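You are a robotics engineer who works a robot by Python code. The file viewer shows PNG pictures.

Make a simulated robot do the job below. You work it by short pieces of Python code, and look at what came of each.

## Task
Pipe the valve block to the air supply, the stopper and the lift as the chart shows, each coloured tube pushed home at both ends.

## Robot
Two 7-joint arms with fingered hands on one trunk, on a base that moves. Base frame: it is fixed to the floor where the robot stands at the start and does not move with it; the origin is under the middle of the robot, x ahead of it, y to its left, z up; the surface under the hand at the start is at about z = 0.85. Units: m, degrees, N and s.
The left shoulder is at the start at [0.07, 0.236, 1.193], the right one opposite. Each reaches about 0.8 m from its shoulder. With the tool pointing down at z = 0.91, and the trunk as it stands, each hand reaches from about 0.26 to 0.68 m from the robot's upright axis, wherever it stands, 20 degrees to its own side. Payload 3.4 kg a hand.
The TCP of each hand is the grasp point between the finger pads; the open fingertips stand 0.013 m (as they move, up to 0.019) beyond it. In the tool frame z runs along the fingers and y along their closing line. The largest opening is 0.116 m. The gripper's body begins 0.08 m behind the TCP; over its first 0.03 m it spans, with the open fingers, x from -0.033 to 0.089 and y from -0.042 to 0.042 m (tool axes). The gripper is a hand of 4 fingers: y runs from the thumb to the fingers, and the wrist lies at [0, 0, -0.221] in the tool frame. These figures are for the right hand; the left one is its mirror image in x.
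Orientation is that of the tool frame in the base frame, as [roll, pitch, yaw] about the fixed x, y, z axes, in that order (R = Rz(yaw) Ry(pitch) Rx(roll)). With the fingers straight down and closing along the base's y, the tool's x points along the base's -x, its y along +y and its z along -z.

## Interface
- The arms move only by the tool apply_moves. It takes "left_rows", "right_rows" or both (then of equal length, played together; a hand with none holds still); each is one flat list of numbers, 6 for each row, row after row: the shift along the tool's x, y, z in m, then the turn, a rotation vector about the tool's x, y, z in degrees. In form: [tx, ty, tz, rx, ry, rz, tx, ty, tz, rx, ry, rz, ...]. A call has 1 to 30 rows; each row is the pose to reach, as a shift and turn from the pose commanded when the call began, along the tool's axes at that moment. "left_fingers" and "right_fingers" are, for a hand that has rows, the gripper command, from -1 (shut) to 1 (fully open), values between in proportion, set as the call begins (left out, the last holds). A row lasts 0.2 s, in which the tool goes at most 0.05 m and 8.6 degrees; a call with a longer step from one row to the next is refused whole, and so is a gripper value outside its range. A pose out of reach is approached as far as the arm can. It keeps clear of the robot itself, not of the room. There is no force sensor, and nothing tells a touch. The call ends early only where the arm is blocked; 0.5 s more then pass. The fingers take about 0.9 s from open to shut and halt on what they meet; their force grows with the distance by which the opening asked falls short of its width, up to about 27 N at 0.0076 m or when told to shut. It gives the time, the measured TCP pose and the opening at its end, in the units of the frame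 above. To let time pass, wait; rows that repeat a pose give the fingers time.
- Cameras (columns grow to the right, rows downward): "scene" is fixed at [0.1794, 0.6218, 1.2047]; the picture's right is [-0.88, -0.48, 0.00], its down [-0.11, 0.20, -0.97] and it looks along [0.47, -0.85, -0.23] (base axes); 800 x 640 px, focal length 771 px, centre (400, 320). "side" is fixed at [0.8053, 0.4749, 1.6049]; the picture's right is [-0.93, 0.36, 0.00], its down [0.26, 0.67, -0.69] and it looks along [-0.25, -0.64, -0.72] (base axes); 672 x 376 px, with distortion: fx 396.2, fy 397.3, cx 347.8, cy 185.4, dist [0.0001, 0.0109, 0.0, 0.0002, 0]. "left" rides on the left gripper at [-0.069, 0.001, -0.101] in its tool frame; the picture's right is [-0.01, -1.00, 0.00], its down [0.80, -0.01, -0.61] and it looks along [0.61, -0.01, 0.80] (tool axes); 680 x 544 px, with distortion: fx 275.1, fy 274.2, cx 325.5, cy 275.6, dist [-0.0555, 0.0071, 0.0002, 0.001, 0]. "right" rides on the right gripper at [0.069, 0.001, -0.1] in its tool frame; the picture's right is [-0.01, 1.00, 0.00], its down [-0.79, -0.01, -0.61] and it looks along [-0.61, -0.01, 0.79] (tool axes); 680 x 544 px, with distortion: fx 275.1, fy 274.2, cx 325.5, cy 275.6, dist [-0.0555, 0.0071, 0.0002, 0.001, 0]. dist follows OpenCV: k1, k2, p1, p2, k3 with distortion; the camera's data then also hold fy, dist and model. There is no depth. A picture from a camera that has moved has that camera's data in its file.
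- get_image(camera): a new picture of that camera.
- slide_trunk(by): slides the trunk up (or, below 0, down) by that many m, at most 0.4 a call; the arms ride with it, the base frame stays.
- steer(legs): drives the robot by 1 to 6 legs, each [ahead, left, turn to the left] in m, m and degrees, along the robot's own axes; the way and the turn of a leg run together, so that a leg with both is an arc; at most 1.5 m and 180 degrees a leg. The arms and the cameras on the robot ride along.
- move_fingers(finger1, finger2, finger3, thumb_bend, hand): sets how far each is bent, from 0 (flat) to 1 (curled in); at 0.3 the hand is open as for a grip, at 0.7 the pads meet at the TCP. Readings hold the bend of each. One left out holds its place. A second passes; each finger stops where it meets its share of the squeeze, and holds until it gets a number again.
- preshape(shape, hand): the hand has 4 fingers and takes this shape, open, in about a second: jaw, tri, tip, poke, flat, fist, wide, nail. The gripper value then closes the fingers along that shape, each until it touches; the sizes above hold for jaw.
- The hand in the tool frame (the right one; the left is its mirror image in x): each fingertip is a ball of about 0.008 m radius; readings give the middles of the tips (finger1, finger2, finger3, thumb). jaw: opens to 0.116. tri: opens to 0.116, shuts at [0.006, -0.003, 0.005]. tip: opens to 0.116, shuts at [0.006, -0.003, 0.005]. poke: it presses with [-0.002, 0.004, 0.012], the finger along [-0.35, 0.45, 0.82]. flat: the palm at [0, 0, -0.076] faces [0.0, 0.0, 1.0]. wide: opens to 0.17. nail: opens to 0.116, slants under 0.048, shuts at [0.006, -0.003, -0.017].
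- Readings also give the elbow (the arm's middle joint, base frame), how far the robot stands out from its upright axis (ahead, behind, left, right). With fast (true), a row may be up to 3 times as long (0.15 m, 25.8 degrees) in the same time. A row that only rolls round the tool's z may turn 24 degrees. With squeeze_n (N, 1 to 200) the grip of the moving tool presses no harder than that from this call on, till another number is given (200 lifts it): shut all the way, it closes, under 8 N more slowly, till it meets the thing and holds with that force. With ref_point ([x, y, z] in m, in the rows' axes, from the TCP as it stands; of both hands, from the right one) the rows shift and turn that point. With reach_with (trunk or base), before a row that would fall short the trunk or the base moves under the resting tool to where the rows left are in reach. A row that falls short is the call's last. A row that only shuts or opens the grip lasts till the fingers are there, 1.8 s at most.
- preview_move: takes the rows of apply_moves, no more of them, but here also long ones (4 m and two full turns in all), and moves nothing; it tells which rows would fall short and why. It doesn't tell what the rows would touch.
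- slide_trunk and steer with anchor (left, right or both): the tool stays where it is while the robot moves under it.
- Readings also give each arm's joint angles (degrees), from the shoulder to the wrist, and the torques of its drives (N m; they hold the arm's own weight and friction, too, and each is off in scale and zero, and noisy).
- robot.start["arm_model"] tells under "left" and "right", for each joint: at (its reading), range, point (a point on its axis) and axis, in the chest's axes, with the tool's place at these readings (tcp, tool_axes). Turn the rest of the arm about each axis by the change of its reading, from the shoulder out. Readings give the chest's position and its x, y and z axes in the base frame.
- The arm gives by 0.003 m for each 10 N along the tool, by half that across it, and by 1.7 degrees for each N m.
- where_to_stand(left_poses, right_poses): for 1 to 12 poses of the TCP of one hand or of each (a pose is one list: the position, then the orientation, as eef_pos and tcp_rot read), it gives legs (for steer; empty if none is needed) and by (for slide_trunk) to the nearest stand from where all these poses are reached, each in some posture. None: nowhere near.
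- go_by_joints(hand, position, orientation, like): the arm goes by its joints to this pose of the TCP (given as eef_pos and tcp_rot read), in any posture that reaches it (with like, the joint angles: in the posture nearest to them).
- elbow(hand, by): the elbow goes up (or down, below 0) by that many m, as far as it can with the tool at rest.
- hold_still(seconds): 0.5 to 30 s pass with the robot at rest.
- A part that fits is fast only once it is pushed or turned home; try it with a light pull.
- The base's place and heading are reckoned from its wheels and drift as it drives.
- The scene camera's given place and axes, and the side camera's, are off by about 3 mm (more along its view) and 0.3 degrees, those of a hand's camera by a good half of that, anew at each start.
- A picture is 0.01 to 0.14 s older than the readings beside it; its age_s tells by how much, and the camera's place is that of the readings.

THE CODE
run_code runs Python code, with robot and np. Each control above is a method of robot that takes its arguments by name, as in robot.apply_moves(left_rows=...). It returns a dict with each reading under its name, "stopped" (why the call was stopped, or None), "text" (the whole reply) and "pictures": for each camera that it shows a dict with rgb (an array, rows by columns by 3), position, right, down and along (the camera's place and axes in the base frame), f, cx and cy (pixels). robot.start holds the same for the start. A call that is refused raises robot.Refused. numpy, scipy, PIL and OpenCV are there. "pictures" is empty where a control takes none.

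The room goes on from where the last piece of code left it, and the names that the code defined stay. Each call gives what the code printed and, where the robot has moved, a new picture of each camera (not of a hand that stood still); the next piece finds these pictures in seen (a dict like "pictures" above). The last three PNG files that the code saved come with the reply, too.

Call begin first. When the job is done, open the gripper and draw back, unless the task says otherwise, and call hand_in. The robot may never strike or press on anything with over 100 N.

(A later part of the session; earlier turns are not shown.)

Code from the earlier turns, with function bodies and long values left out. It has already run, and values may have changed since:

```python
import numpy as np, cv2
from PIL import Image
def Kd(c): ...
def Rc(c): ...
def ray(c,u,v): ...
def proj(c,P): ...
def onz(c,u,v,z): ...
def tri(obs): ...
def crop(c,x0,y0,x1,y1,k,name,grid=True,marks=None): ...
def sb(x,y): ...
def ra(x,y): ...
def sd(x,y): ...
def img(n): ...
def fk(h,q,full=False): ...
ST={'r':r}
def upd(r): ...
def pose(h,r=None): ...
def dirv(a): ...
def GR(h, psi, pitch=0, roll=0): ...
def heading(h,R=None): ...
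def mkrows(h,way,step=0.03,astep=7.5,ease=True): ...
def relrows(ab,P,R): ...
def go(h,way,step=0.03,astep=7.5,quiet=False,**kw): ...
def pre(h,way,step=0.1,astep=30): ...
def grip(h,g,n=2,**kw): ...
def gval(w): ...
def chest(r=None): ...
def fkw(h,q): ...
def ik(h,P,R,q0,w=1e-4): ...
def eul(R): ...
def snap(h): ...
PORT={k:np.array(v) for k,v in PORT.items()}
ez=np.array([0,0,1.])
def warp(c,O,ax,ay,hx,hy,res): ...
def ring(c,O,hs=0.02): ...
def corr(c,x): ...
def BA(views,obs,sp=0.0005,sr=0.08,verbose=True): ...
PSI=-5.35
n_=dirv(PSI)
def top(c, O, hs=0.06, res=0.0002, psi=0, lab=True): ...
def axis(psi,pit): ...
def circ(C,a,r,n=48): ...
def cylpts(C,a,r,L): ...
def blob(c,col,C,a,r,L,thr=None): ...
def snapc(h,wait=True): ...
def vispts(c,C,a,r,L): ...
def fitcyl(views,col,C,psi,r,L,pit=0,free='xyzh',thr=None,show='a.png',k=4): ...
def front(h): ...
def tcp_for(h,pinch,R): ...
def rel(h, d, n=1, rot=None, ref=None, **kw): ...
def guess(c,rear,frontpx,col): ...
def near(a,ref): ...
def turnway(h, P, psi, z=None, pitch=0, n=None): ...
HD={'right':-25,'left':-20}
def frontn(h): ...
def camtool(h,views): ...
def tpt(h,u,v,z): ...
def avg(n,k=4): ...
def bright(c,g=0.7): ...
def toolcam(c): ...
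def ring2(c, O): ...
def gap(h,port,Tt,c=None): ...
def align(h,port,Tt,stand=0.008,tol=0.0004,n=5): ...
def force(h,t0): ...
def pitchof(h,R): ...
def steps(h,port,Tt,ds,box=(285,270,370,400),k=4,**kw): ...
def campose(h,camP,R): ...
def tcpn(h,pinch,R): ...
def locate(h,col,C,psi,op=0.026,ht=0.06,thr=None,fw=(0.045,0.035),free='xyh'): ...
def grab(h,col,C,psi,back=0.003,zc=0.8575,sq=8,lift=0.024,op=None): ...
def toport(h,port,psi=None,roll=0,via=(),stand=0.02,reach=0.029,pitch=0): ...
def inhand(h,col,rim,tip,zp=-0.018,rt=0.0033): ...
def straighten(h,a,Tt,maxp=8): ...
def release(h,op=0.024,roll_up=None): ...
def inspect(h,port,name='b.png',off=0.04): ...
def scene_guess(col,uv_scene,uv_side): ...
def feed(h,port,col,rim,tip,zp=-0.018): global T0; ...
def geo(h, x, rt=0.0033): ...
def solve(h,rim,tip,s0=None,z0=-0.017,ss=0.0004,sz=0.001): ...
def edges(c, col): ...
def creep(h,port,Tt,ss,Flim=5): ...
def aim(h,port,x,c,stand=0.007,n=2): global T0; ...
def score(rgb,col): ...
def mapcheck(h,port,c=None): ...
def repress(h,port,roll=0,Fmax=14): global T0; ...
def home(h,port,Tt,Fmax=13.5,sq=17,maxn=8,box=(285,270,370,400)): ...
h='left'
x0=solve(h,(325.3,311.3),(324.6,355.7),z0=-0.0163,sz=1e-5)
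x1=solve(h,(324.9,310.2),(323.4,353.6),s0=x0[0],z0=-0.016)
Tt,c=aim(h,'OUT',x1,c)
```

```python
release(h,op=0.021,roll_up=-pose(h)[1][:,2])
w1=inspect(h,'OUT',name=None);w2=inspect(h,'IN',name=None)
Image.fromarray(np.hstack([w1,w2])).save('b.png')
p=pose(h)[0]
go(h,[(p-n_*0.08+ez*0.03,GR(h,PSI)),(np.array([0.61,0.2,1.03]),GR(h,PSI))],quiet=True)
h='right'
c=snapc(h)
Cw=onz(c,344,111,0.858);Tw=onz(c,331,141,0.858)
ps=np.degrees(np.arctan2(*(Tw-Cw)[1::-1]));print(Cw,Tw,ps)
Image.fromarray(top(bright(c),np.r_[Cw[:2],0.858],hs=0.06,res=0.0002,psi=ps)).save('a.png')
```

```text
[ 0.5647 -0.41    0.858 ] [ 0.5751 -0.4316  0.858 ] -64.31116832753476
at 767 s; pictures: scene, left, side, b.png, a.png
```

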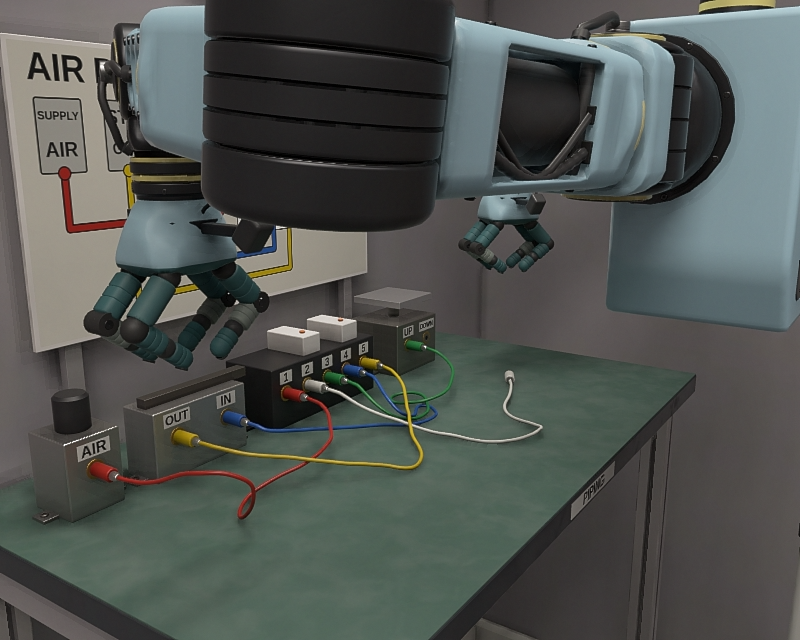

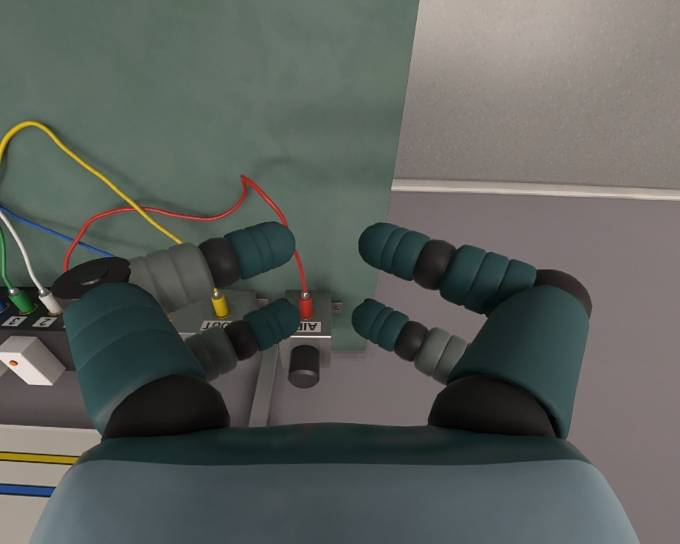

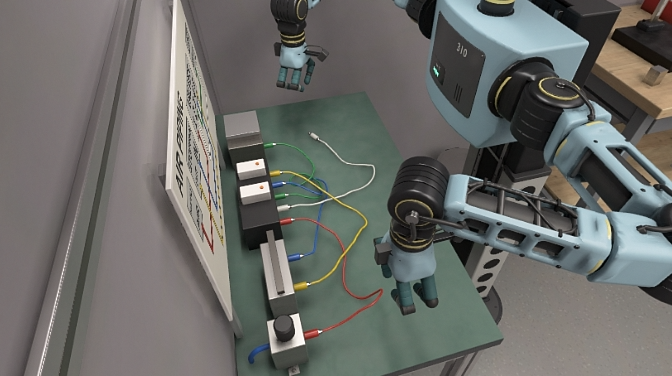

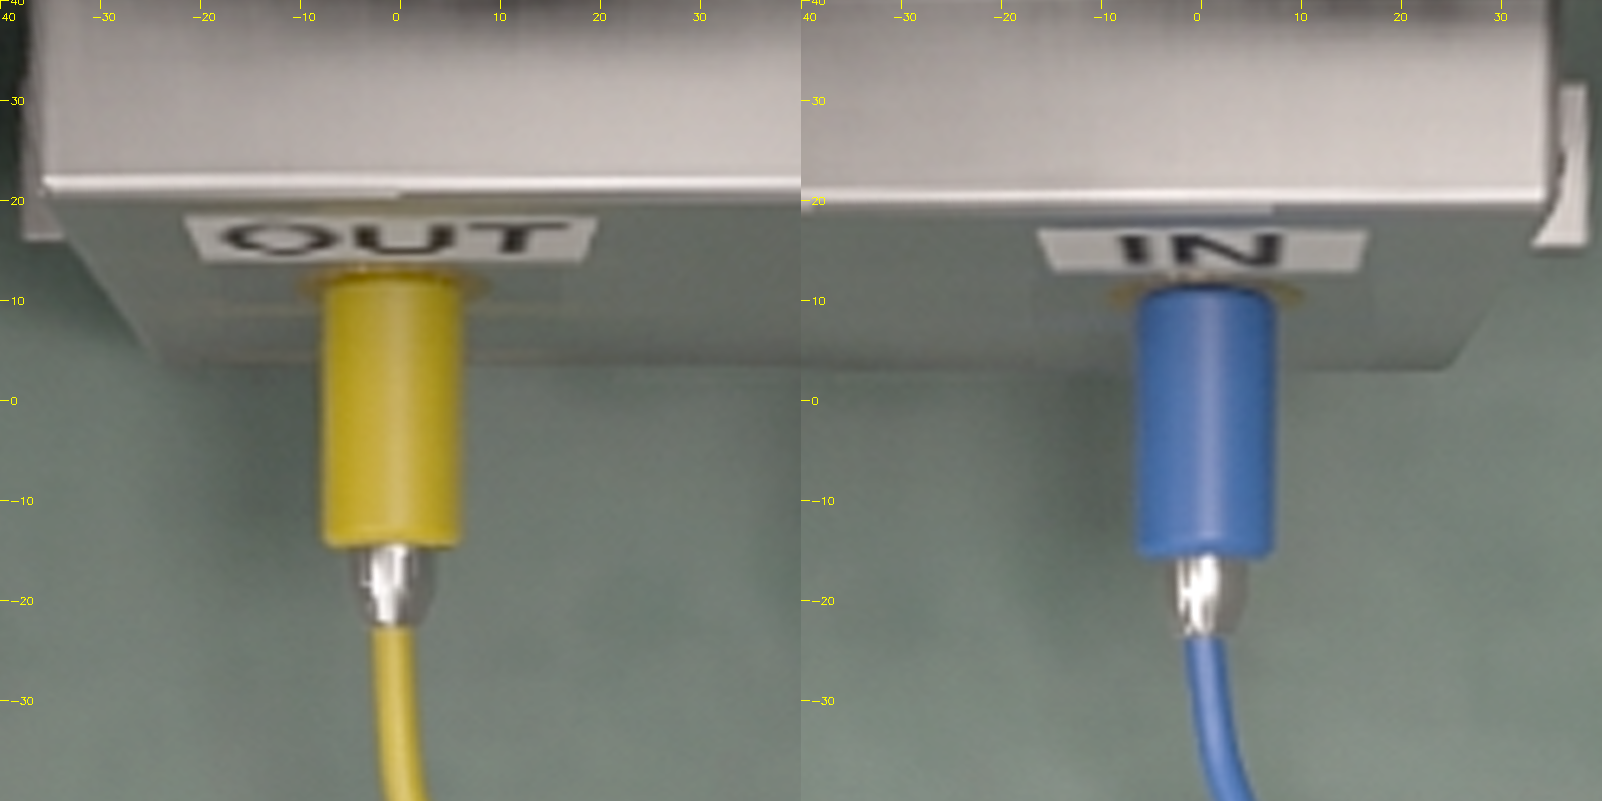

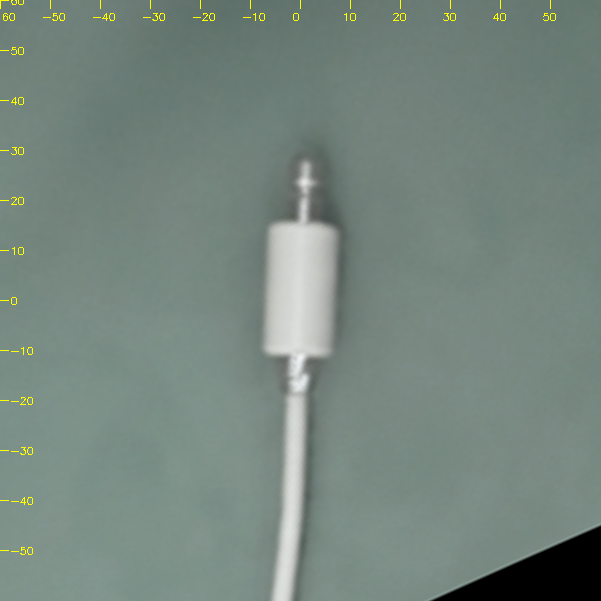

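```python
h='right'
C,psi=locate(h,'white',np.array([0.5657,-0.412,0.858]),-67)
print(C,psi)
assert np.linalg.norm(C[:2]-[0.5657,-0.412])<0.008 and abs(psi+67)<6
c0,c1=grab(h,'white',C,psi,back=0.004,op=0.022,zc=0.858,sq=6)
Image.open('a.png').save('g.png')
ft=np.array(ST['r'][h+'_fingertips'])
if abs(ft[1,1]-ft[2,1])>0.022:
    c=toport(h,'DOWN',roll=11,via=[(np.array([0.565,-0.40,0.895]),-58),(np.array([0.60,-0.425,0.91]),-22)],reach=0.031,stand=0.014)
```

```text
fit C [ 0.5657 -0.4115  0.8578] head -66.6 pitch 0.0 r 6.80 L 26.0 rms 1.85
fit C [ 0.5657 -0.4094  0.8578] head -66.9 pitch 0.0 r 6.80 L 26.0 rms 3.36
fit C [ 0.5658 -0.4102  0.8578] head -66.7 pitch 0.0 r 6.80 L 26.0 rms 3.27
[ 0.5658 -0.4102  0.8578] -66.68760430887829
down [ 0.5573 -0.3885  0.8424] [ 0.4  0.3 -1.6]
[[0.0183, 0.0076, -0.0169], [-0.0186, 0.0119, -0.0184], [-0.0187, -0.0137, -0.0176], [0.0187, -0.0075, -0.0173]]
[[0.0183, 0.0076, -0.0169], [-0.0186, 0.0119, -0.0184], [-0.0187, -0.0137, -0.0176], [0.0187, -0.0075, -0.0173]]
right at [ 0.6501 -0.4188  0.8793] err mm [-0.601   2.243   1.2385] deg 0.21 q [86.8, 59.4, -108.7, 100.8, 93.3, -62.0, -51.5]
[[0.0183, 0.0076, -0.0169], [-0.0186, 0.0119, -0.0184], [-0.0187, -0.0137, -0.0176], [0.0187, -0.0075, -0.0173]]
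at 785 s; pictures: scene, right, side, f.png, g.png, a.png
```

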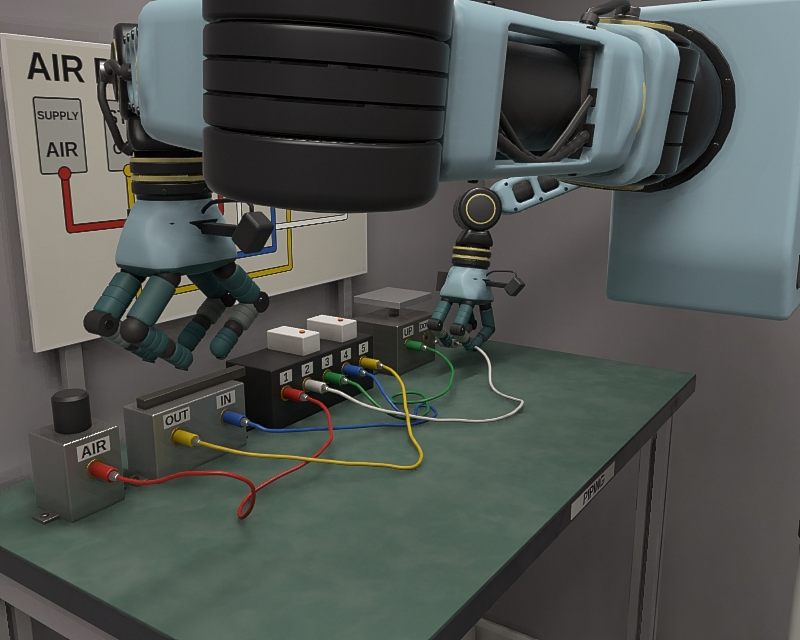

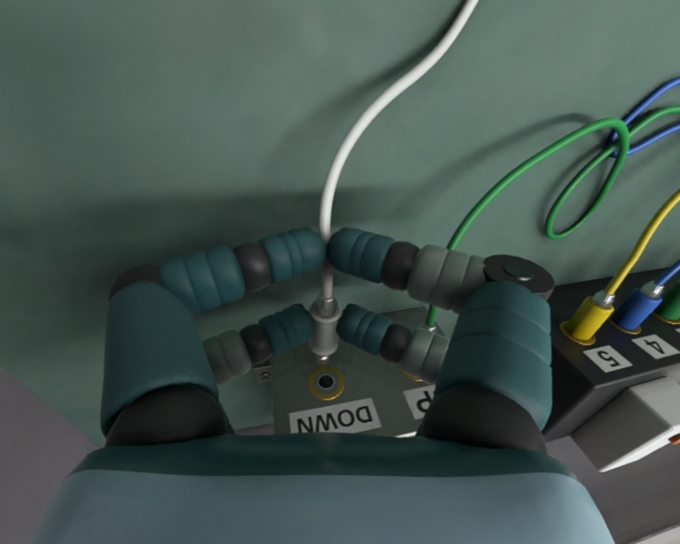

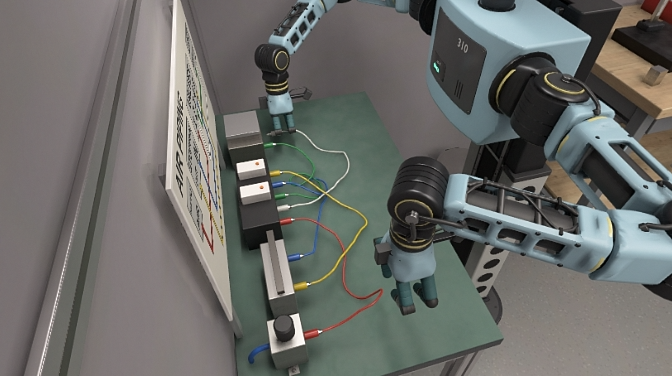

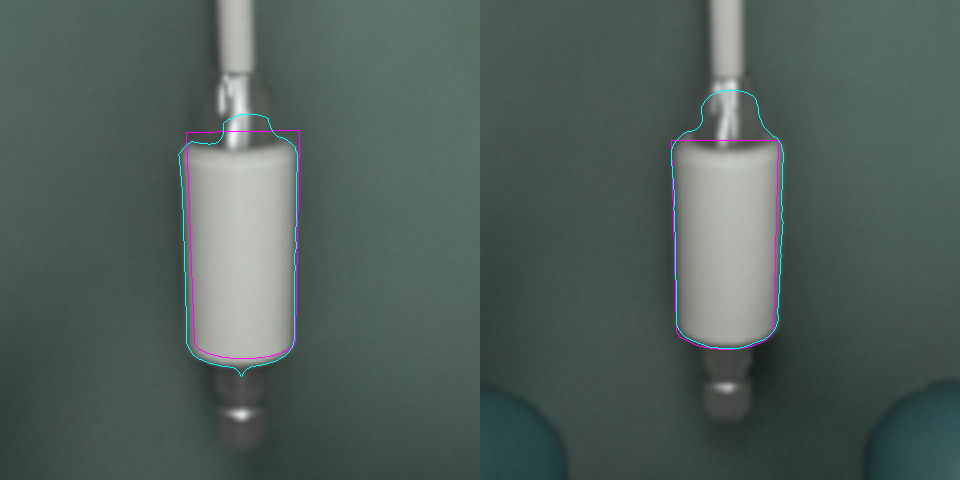

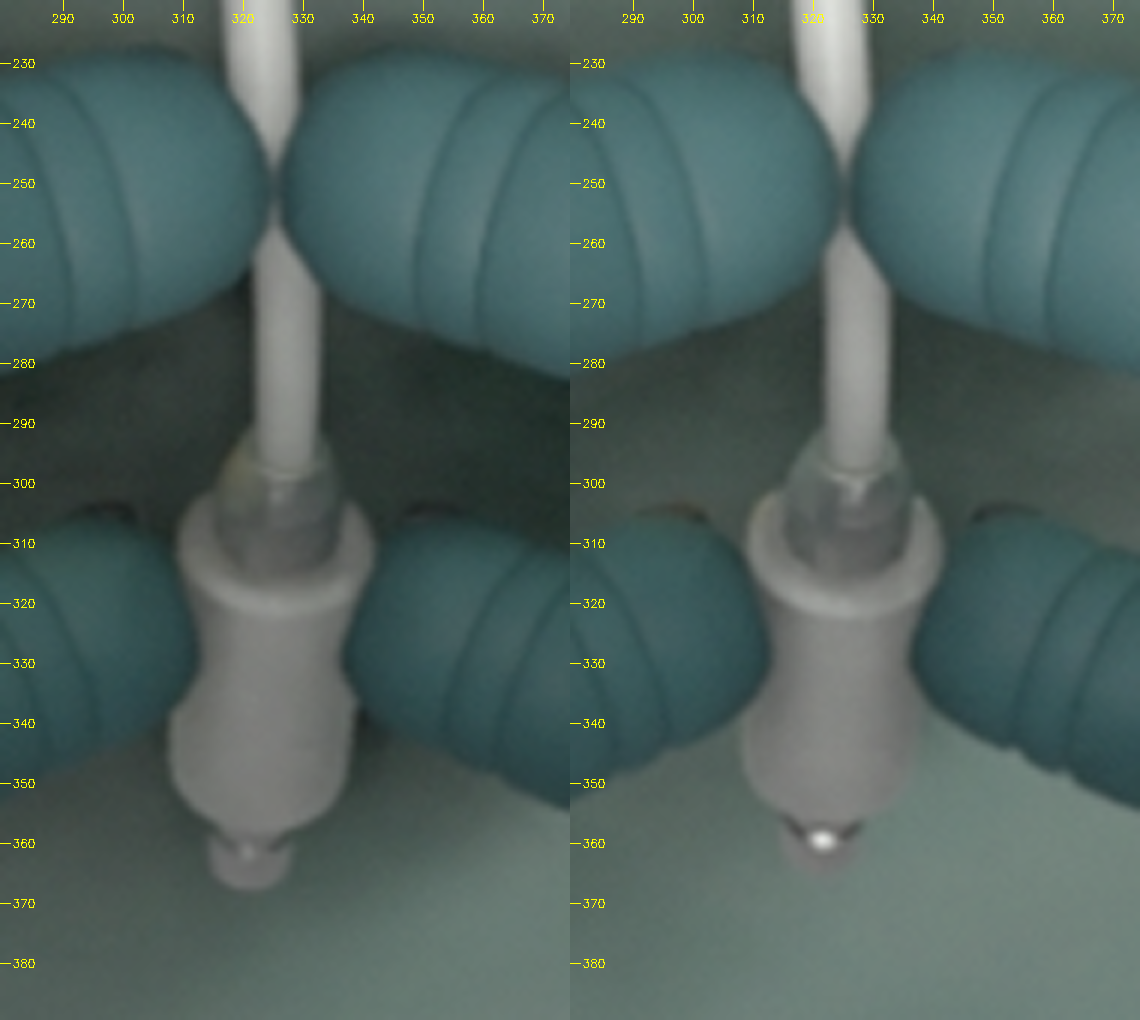

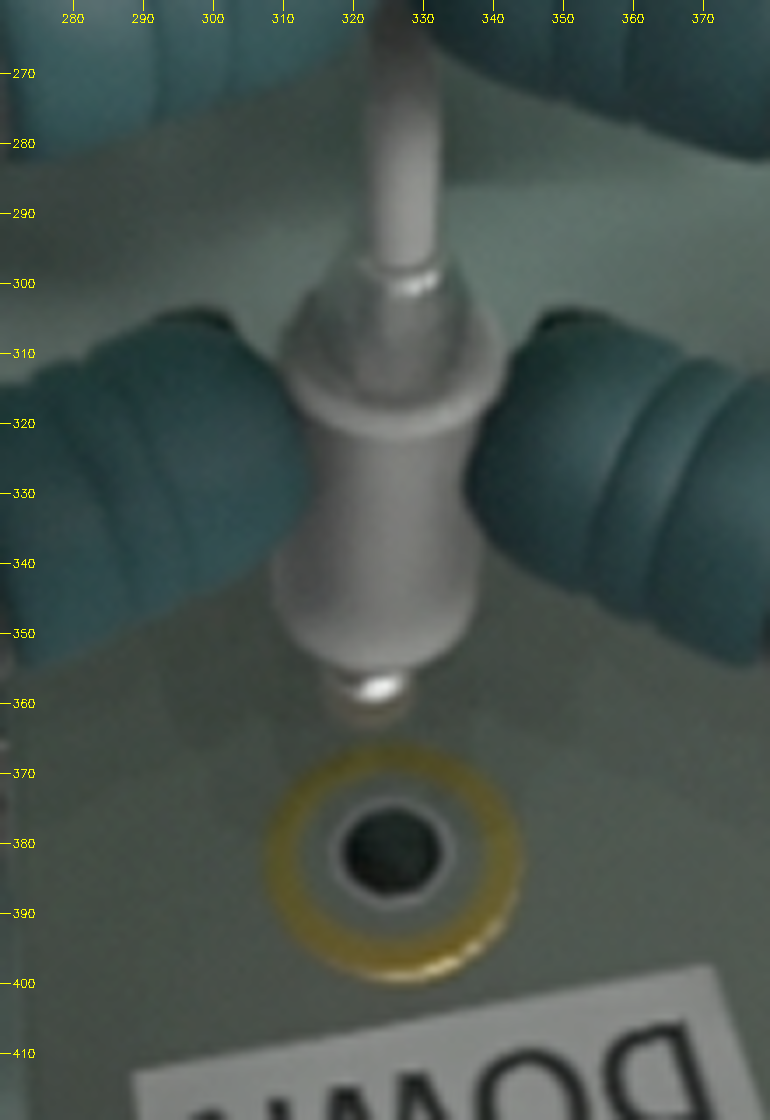

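```python
x0=solve(h,(325.0,321.2),(321.2,361.3),z0=-0.0159,sz=1e-5)
x1=solve(h,(325.2,321.3),(322.4,357.1),s0=x0[0],z0=-0.0156)
Tt,c=aim(h,'DOWN',x1,c)
```

```text
s 6.8 z -15.9 pitch -0.3 side -3.4 tip [-0.0488 -0.0022 -0.0158] front px [322.0847 358.7774]
s 6.9 z -15.2 pitch -3.8 side -2.6 tip [-0.0487 -0.0016 -0.0133] front px [323.0506 355.9516]
DOWN: port-tipball n 16.0 l 0.7 z 4.9 | ring vs map l -1.0 z -1.3 (score 0.95) head -5.7
turn [-0.4003 -4.2749  1.9785]
DOWN: port-tipball n 6.0 l -0.7 z 0.1 | ring vs map l -0.1 z 1.3 (score 0.94) head -3.7
at 786 s; pictures: scene, right, side, a.png
```

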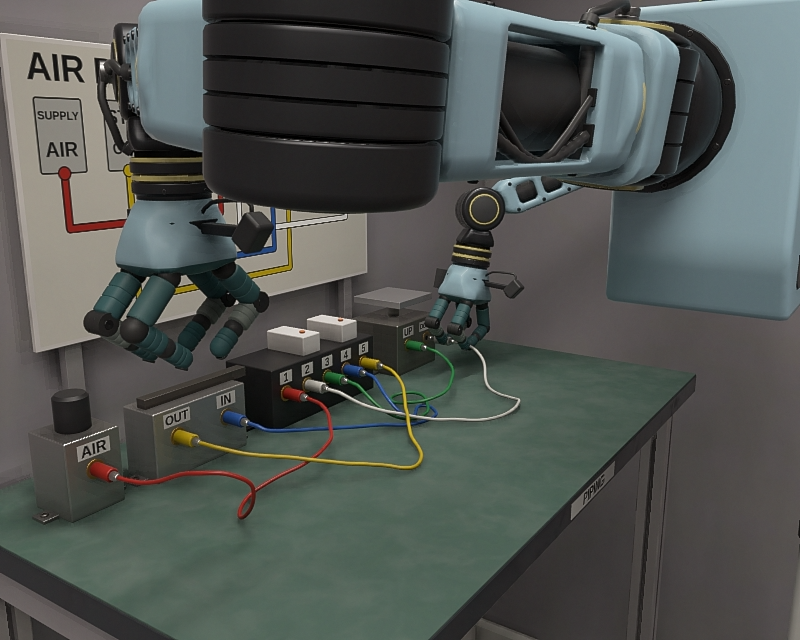

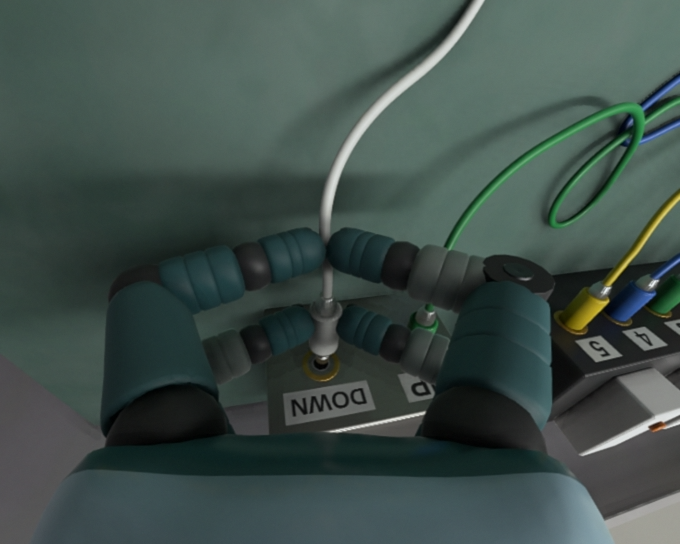

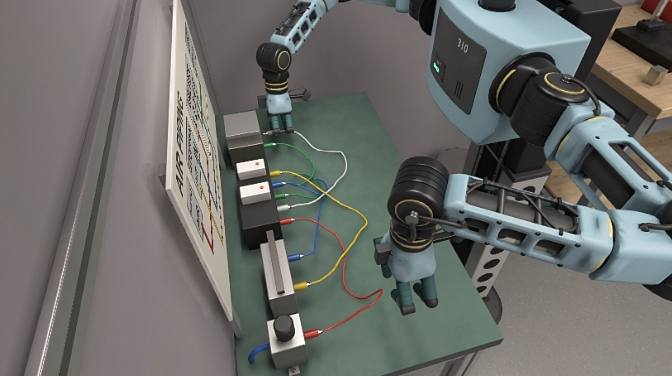

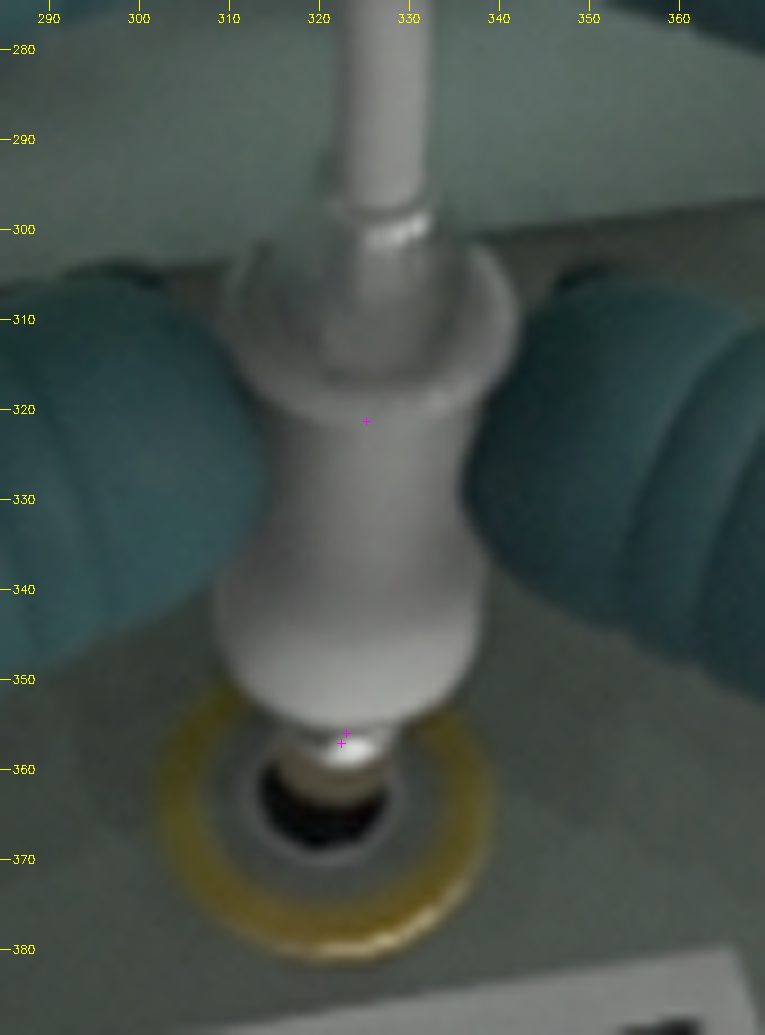

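```python
creep(h,'DOWN',Tt,[0.002,0.0025,0.003,0.003],Flim=4.5)
```

```text
DOWN: port-tipball n 6.0 l -0.7 z 0.2 | ring vs map l -0.2 z 1.3 (score 0.94) head -3.7
DOWN: port-tipball n 4.6 l 0.3 z 0.0 | ring vs map l -1.2 z 0.6 (score 0.93) head -3.8
   F [-0.1  0.   0.1] [[-0.0186, 0.0119, -0.0184], [-0.0187, -0.0137, -0.0176]]
DOWN: port-tipball n 1.4 l 0.2 z 0.9 | ring vs map l -0.9 z 0.5 (score 0.94) head -3.9
   F [ 0.  -0.1  0.2] [[-0.0186, 0.0119, -0.0184], [-0.0187, -0.0137, -0.0176]]
DOWN: port-tipball n -1.6 l -0.4 z 0.5 | ring vs map l -1.0 z 1.6 (score 0.93) head -3.8
   F [ 1.  -0.2  0.7] [[-0.0186, 0.0119, -0.0184], [-0.0187, -0.0137, -0.0176]]
DOWN: port-tipball n -3.2 l 0.2 z -0.6 | ring vs map l -1.5 z 0.9 (score 0.91) head -3.8
   F [ 2.8 -0.6  1.4] [[-0.0186, 0.0119, -0.0184], [-0.0193, -0.012, -0.0179]]
at 791 s; pictures: scene, right, side, a.png
```

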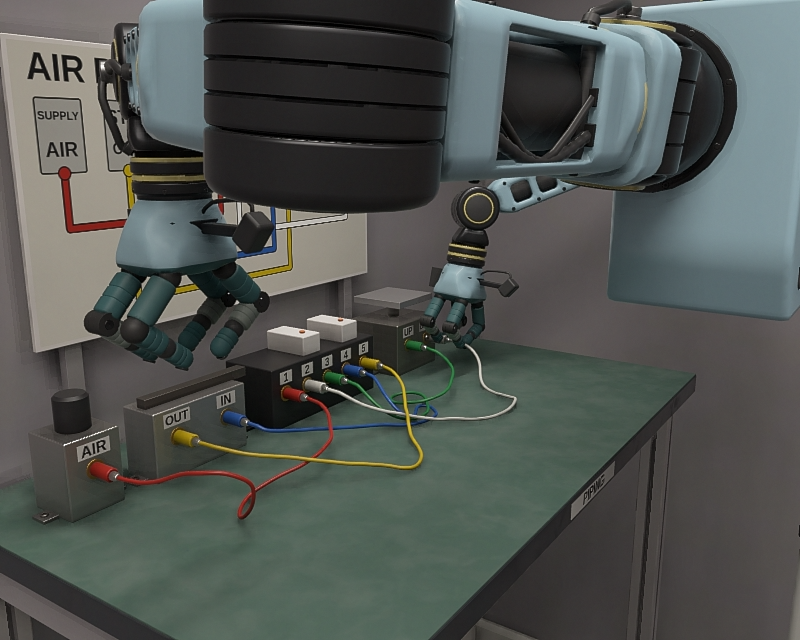

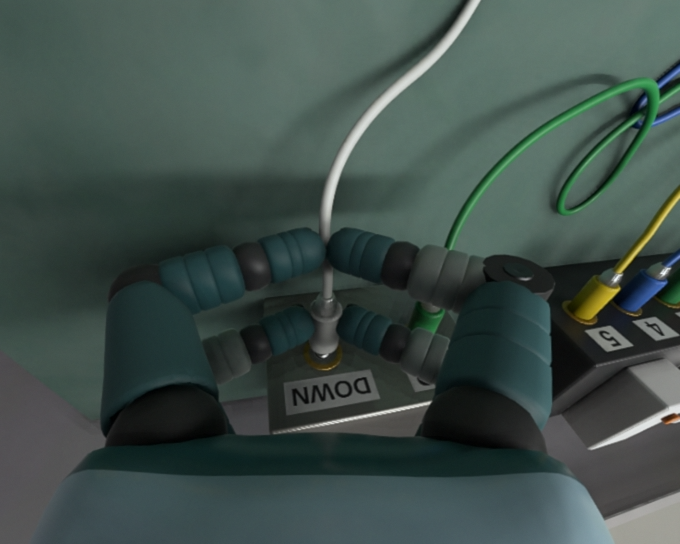

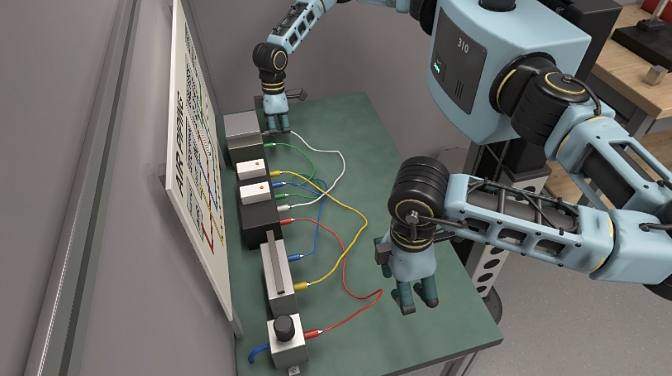

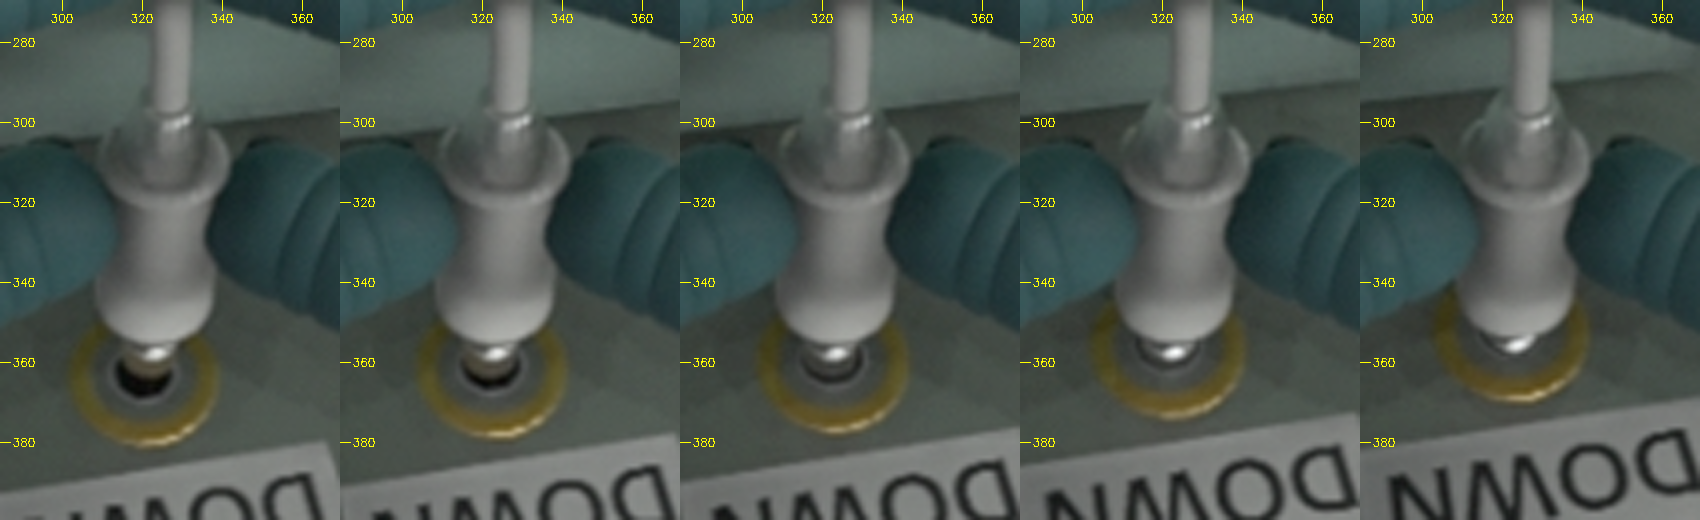

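```python
home(h,'DOWN',Tt)
```

```text
depth 6.0 F [ 3.3 -0.3  1.4] [[-0.0196, 0.0105, -0.0179], [-0.0193, -0.012, -0.0179]]
depth 7.0 F [ 6.7 -0.9  2.5] [[-0.0196, 0.0105, -0.0179], [-0.0193, -0.012, -0.0179]]
depth 8.9 F [ 9.2 -0.7  3.6] [[-0.0196, 0.0105, -0.0179], [-0.0193, -0.012, -0.0179]]
depth 13.8 F [ 7.9 -0.8  3.7] [[-0.0196, 0.0105, -0.0179], [-0.0193, -0.012, -0.0179]]
depth 14.2 F [11.2 -1.5  6.1] [[-0.0196, 0.0105, -0.0179], [-0.0193, -0.012, -0.0179]]
depth 16.8 F [12.8 -0.4  1.7] [[-0.0193, 0.01, -0.0189], [-0.0191, -0.011, -0.0188]]
unloaded depth 16.4 [3.1 0.3 0.2]
at 800 s; pictures: scene, right, side, a.png
```

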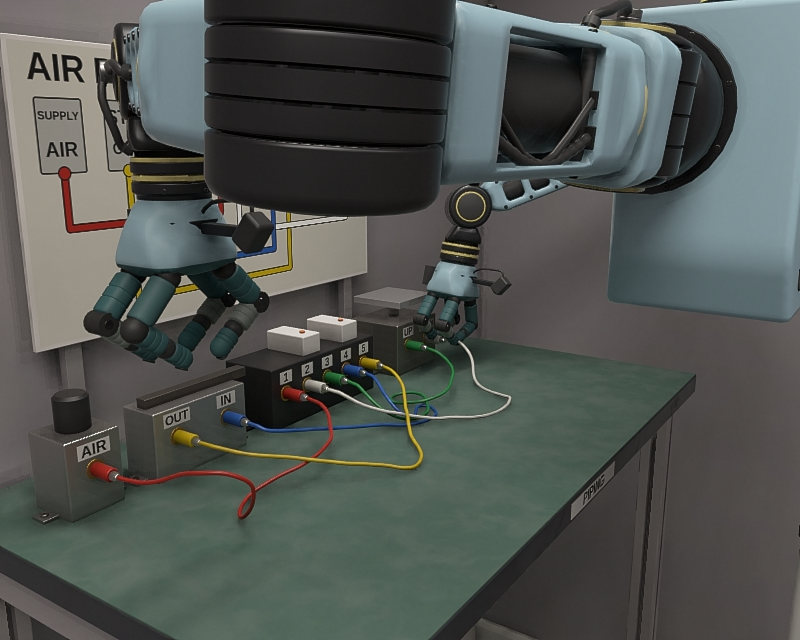

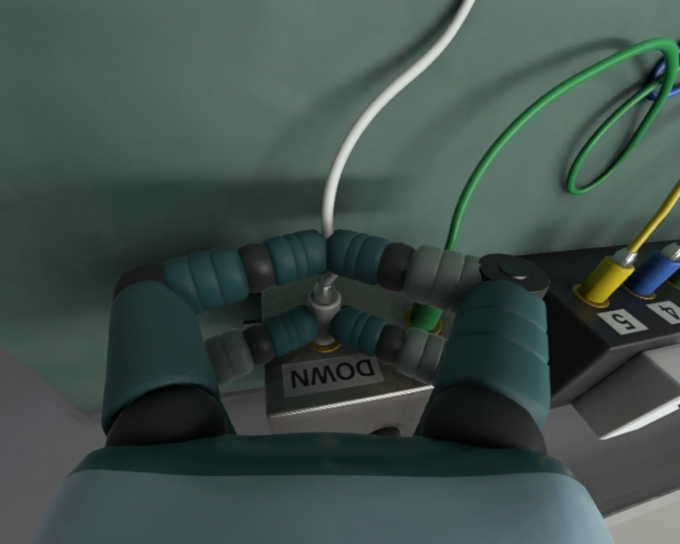

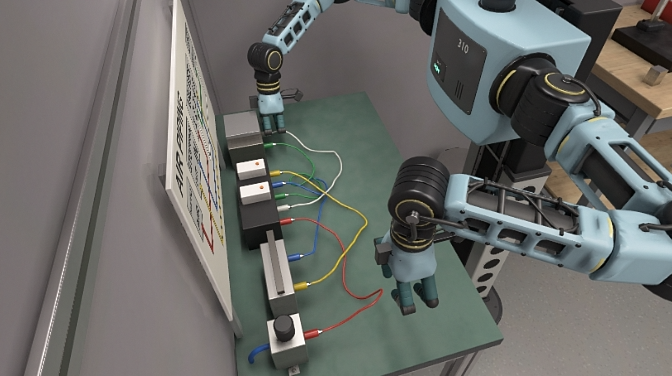

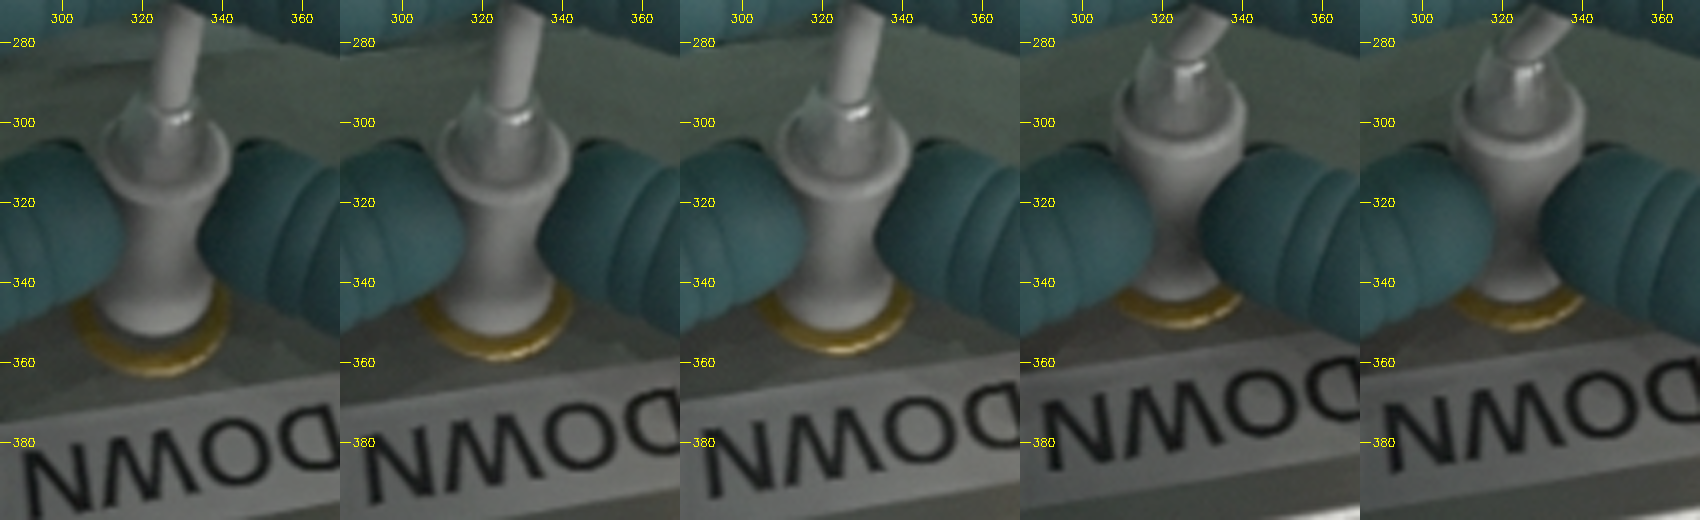

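```python
release(h,op=0.021,roll_up=-pose(h)[1][:,2])
w1=inspect(h,'DOWN',name=None);w2=inspect(h,'UP',name=None)
Image.fromarray(np.hstack([w2,w1])).save('b.png')
```

```text
at 807 s; pictures: scene, right, side, b.png
```

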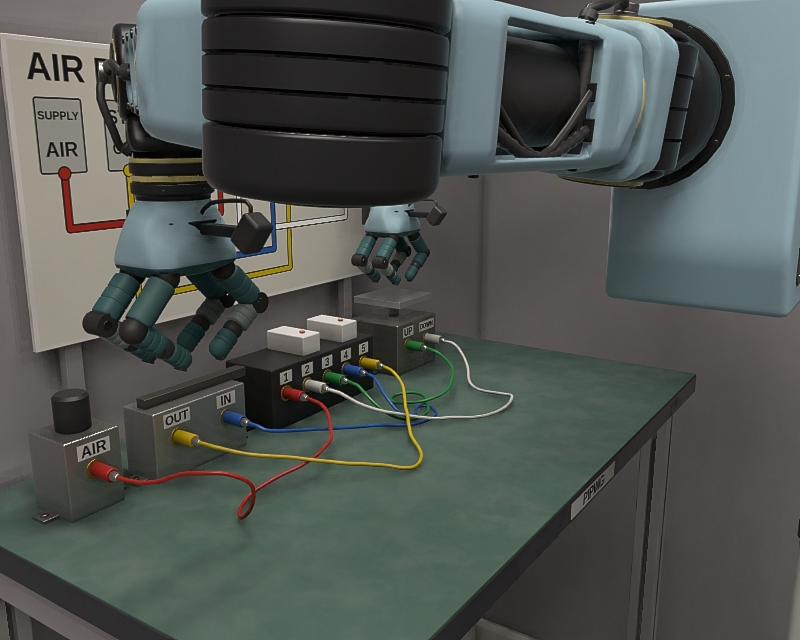

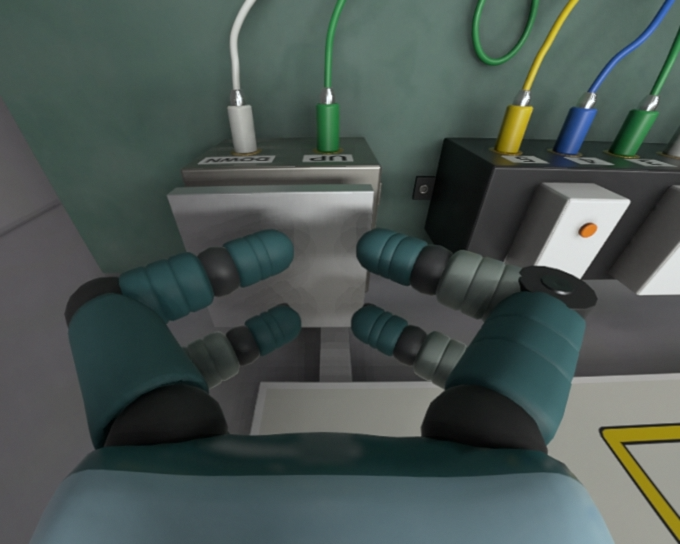

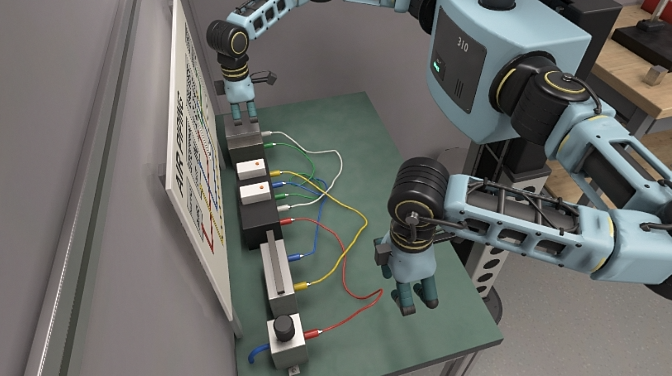

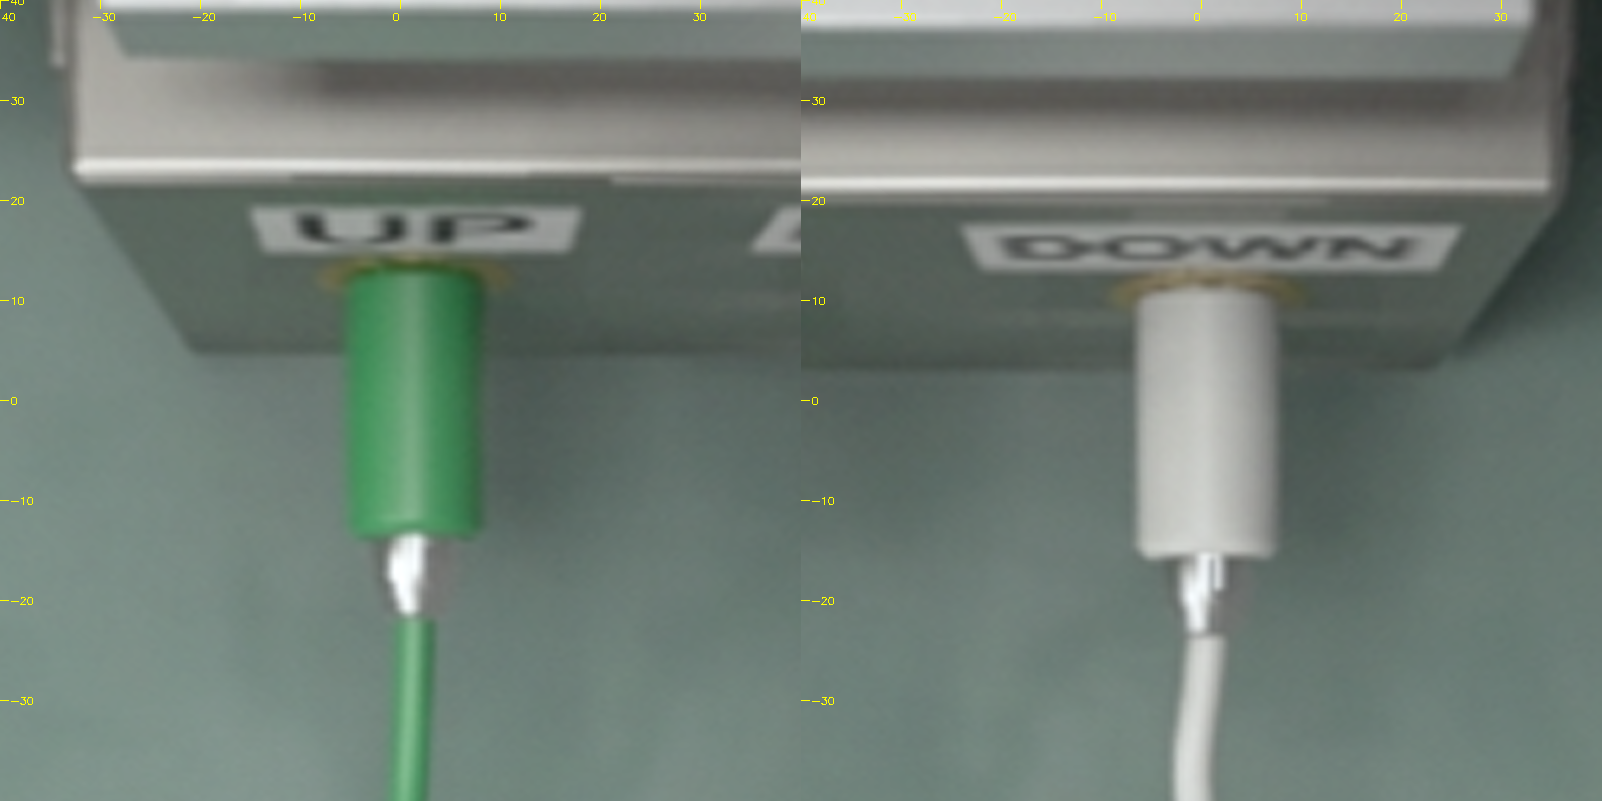

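```python
def insp2(h,O,hs,hv=0.025,off=0.04,res=0.0001):
    R=GR(h,PSI);P=campose(h,O-n_*off+ez*0.185,R);HD[h]=near(PSI,HD[h])
    p=pose(h)[0];go(h,[(np.r_[p[:2],max(p[2],P[2])],R),(P,R)],quiet=True)
    c=snapc(h);w=top(bright(c),O-n_*0.012,hs=hs,res=res,psi=PSI)
    m=w.shape[0]//2;k=int(hv/res)
    return w[m-k:m+k]
wa=insp2('right',(PORT['UP']+PORT['DOWN'])/2,0.048,res=0.00006)
wb=insp2('right',PORT['V4'],0.056,res=0.00007)
Image.fromarray(wa).save('a.png')
wc=insp2('right',PORT['V2'],0.056,res=0.00007)
Image.fromarray(np.vstack([wb,wc])).save('b.png')
p=pose('right')[0]
go('right',[(p-n_*0.09+ez*0.03,GR('right',PSI)),(np.array([0.58,-0.42,1.05]),GR('right',PSI))],quiet=True)
go('left',(np.array([0.70,0.17,1.03]),GR('left',PSI)),quiet=True)
inspect('left','AIR',name='g.png',off=0.055);
```

```text
right at [ 0.582  -0.4186  1.0467] err mm [ 2.   1.4 -3.3] deg 0.48 q [110.1, 69.0, -103.4, 123.9, 99.0, -90.1, -36.6]
at 820 s; pictures: scene, right, left, side, a.png, b.png, g.png
```

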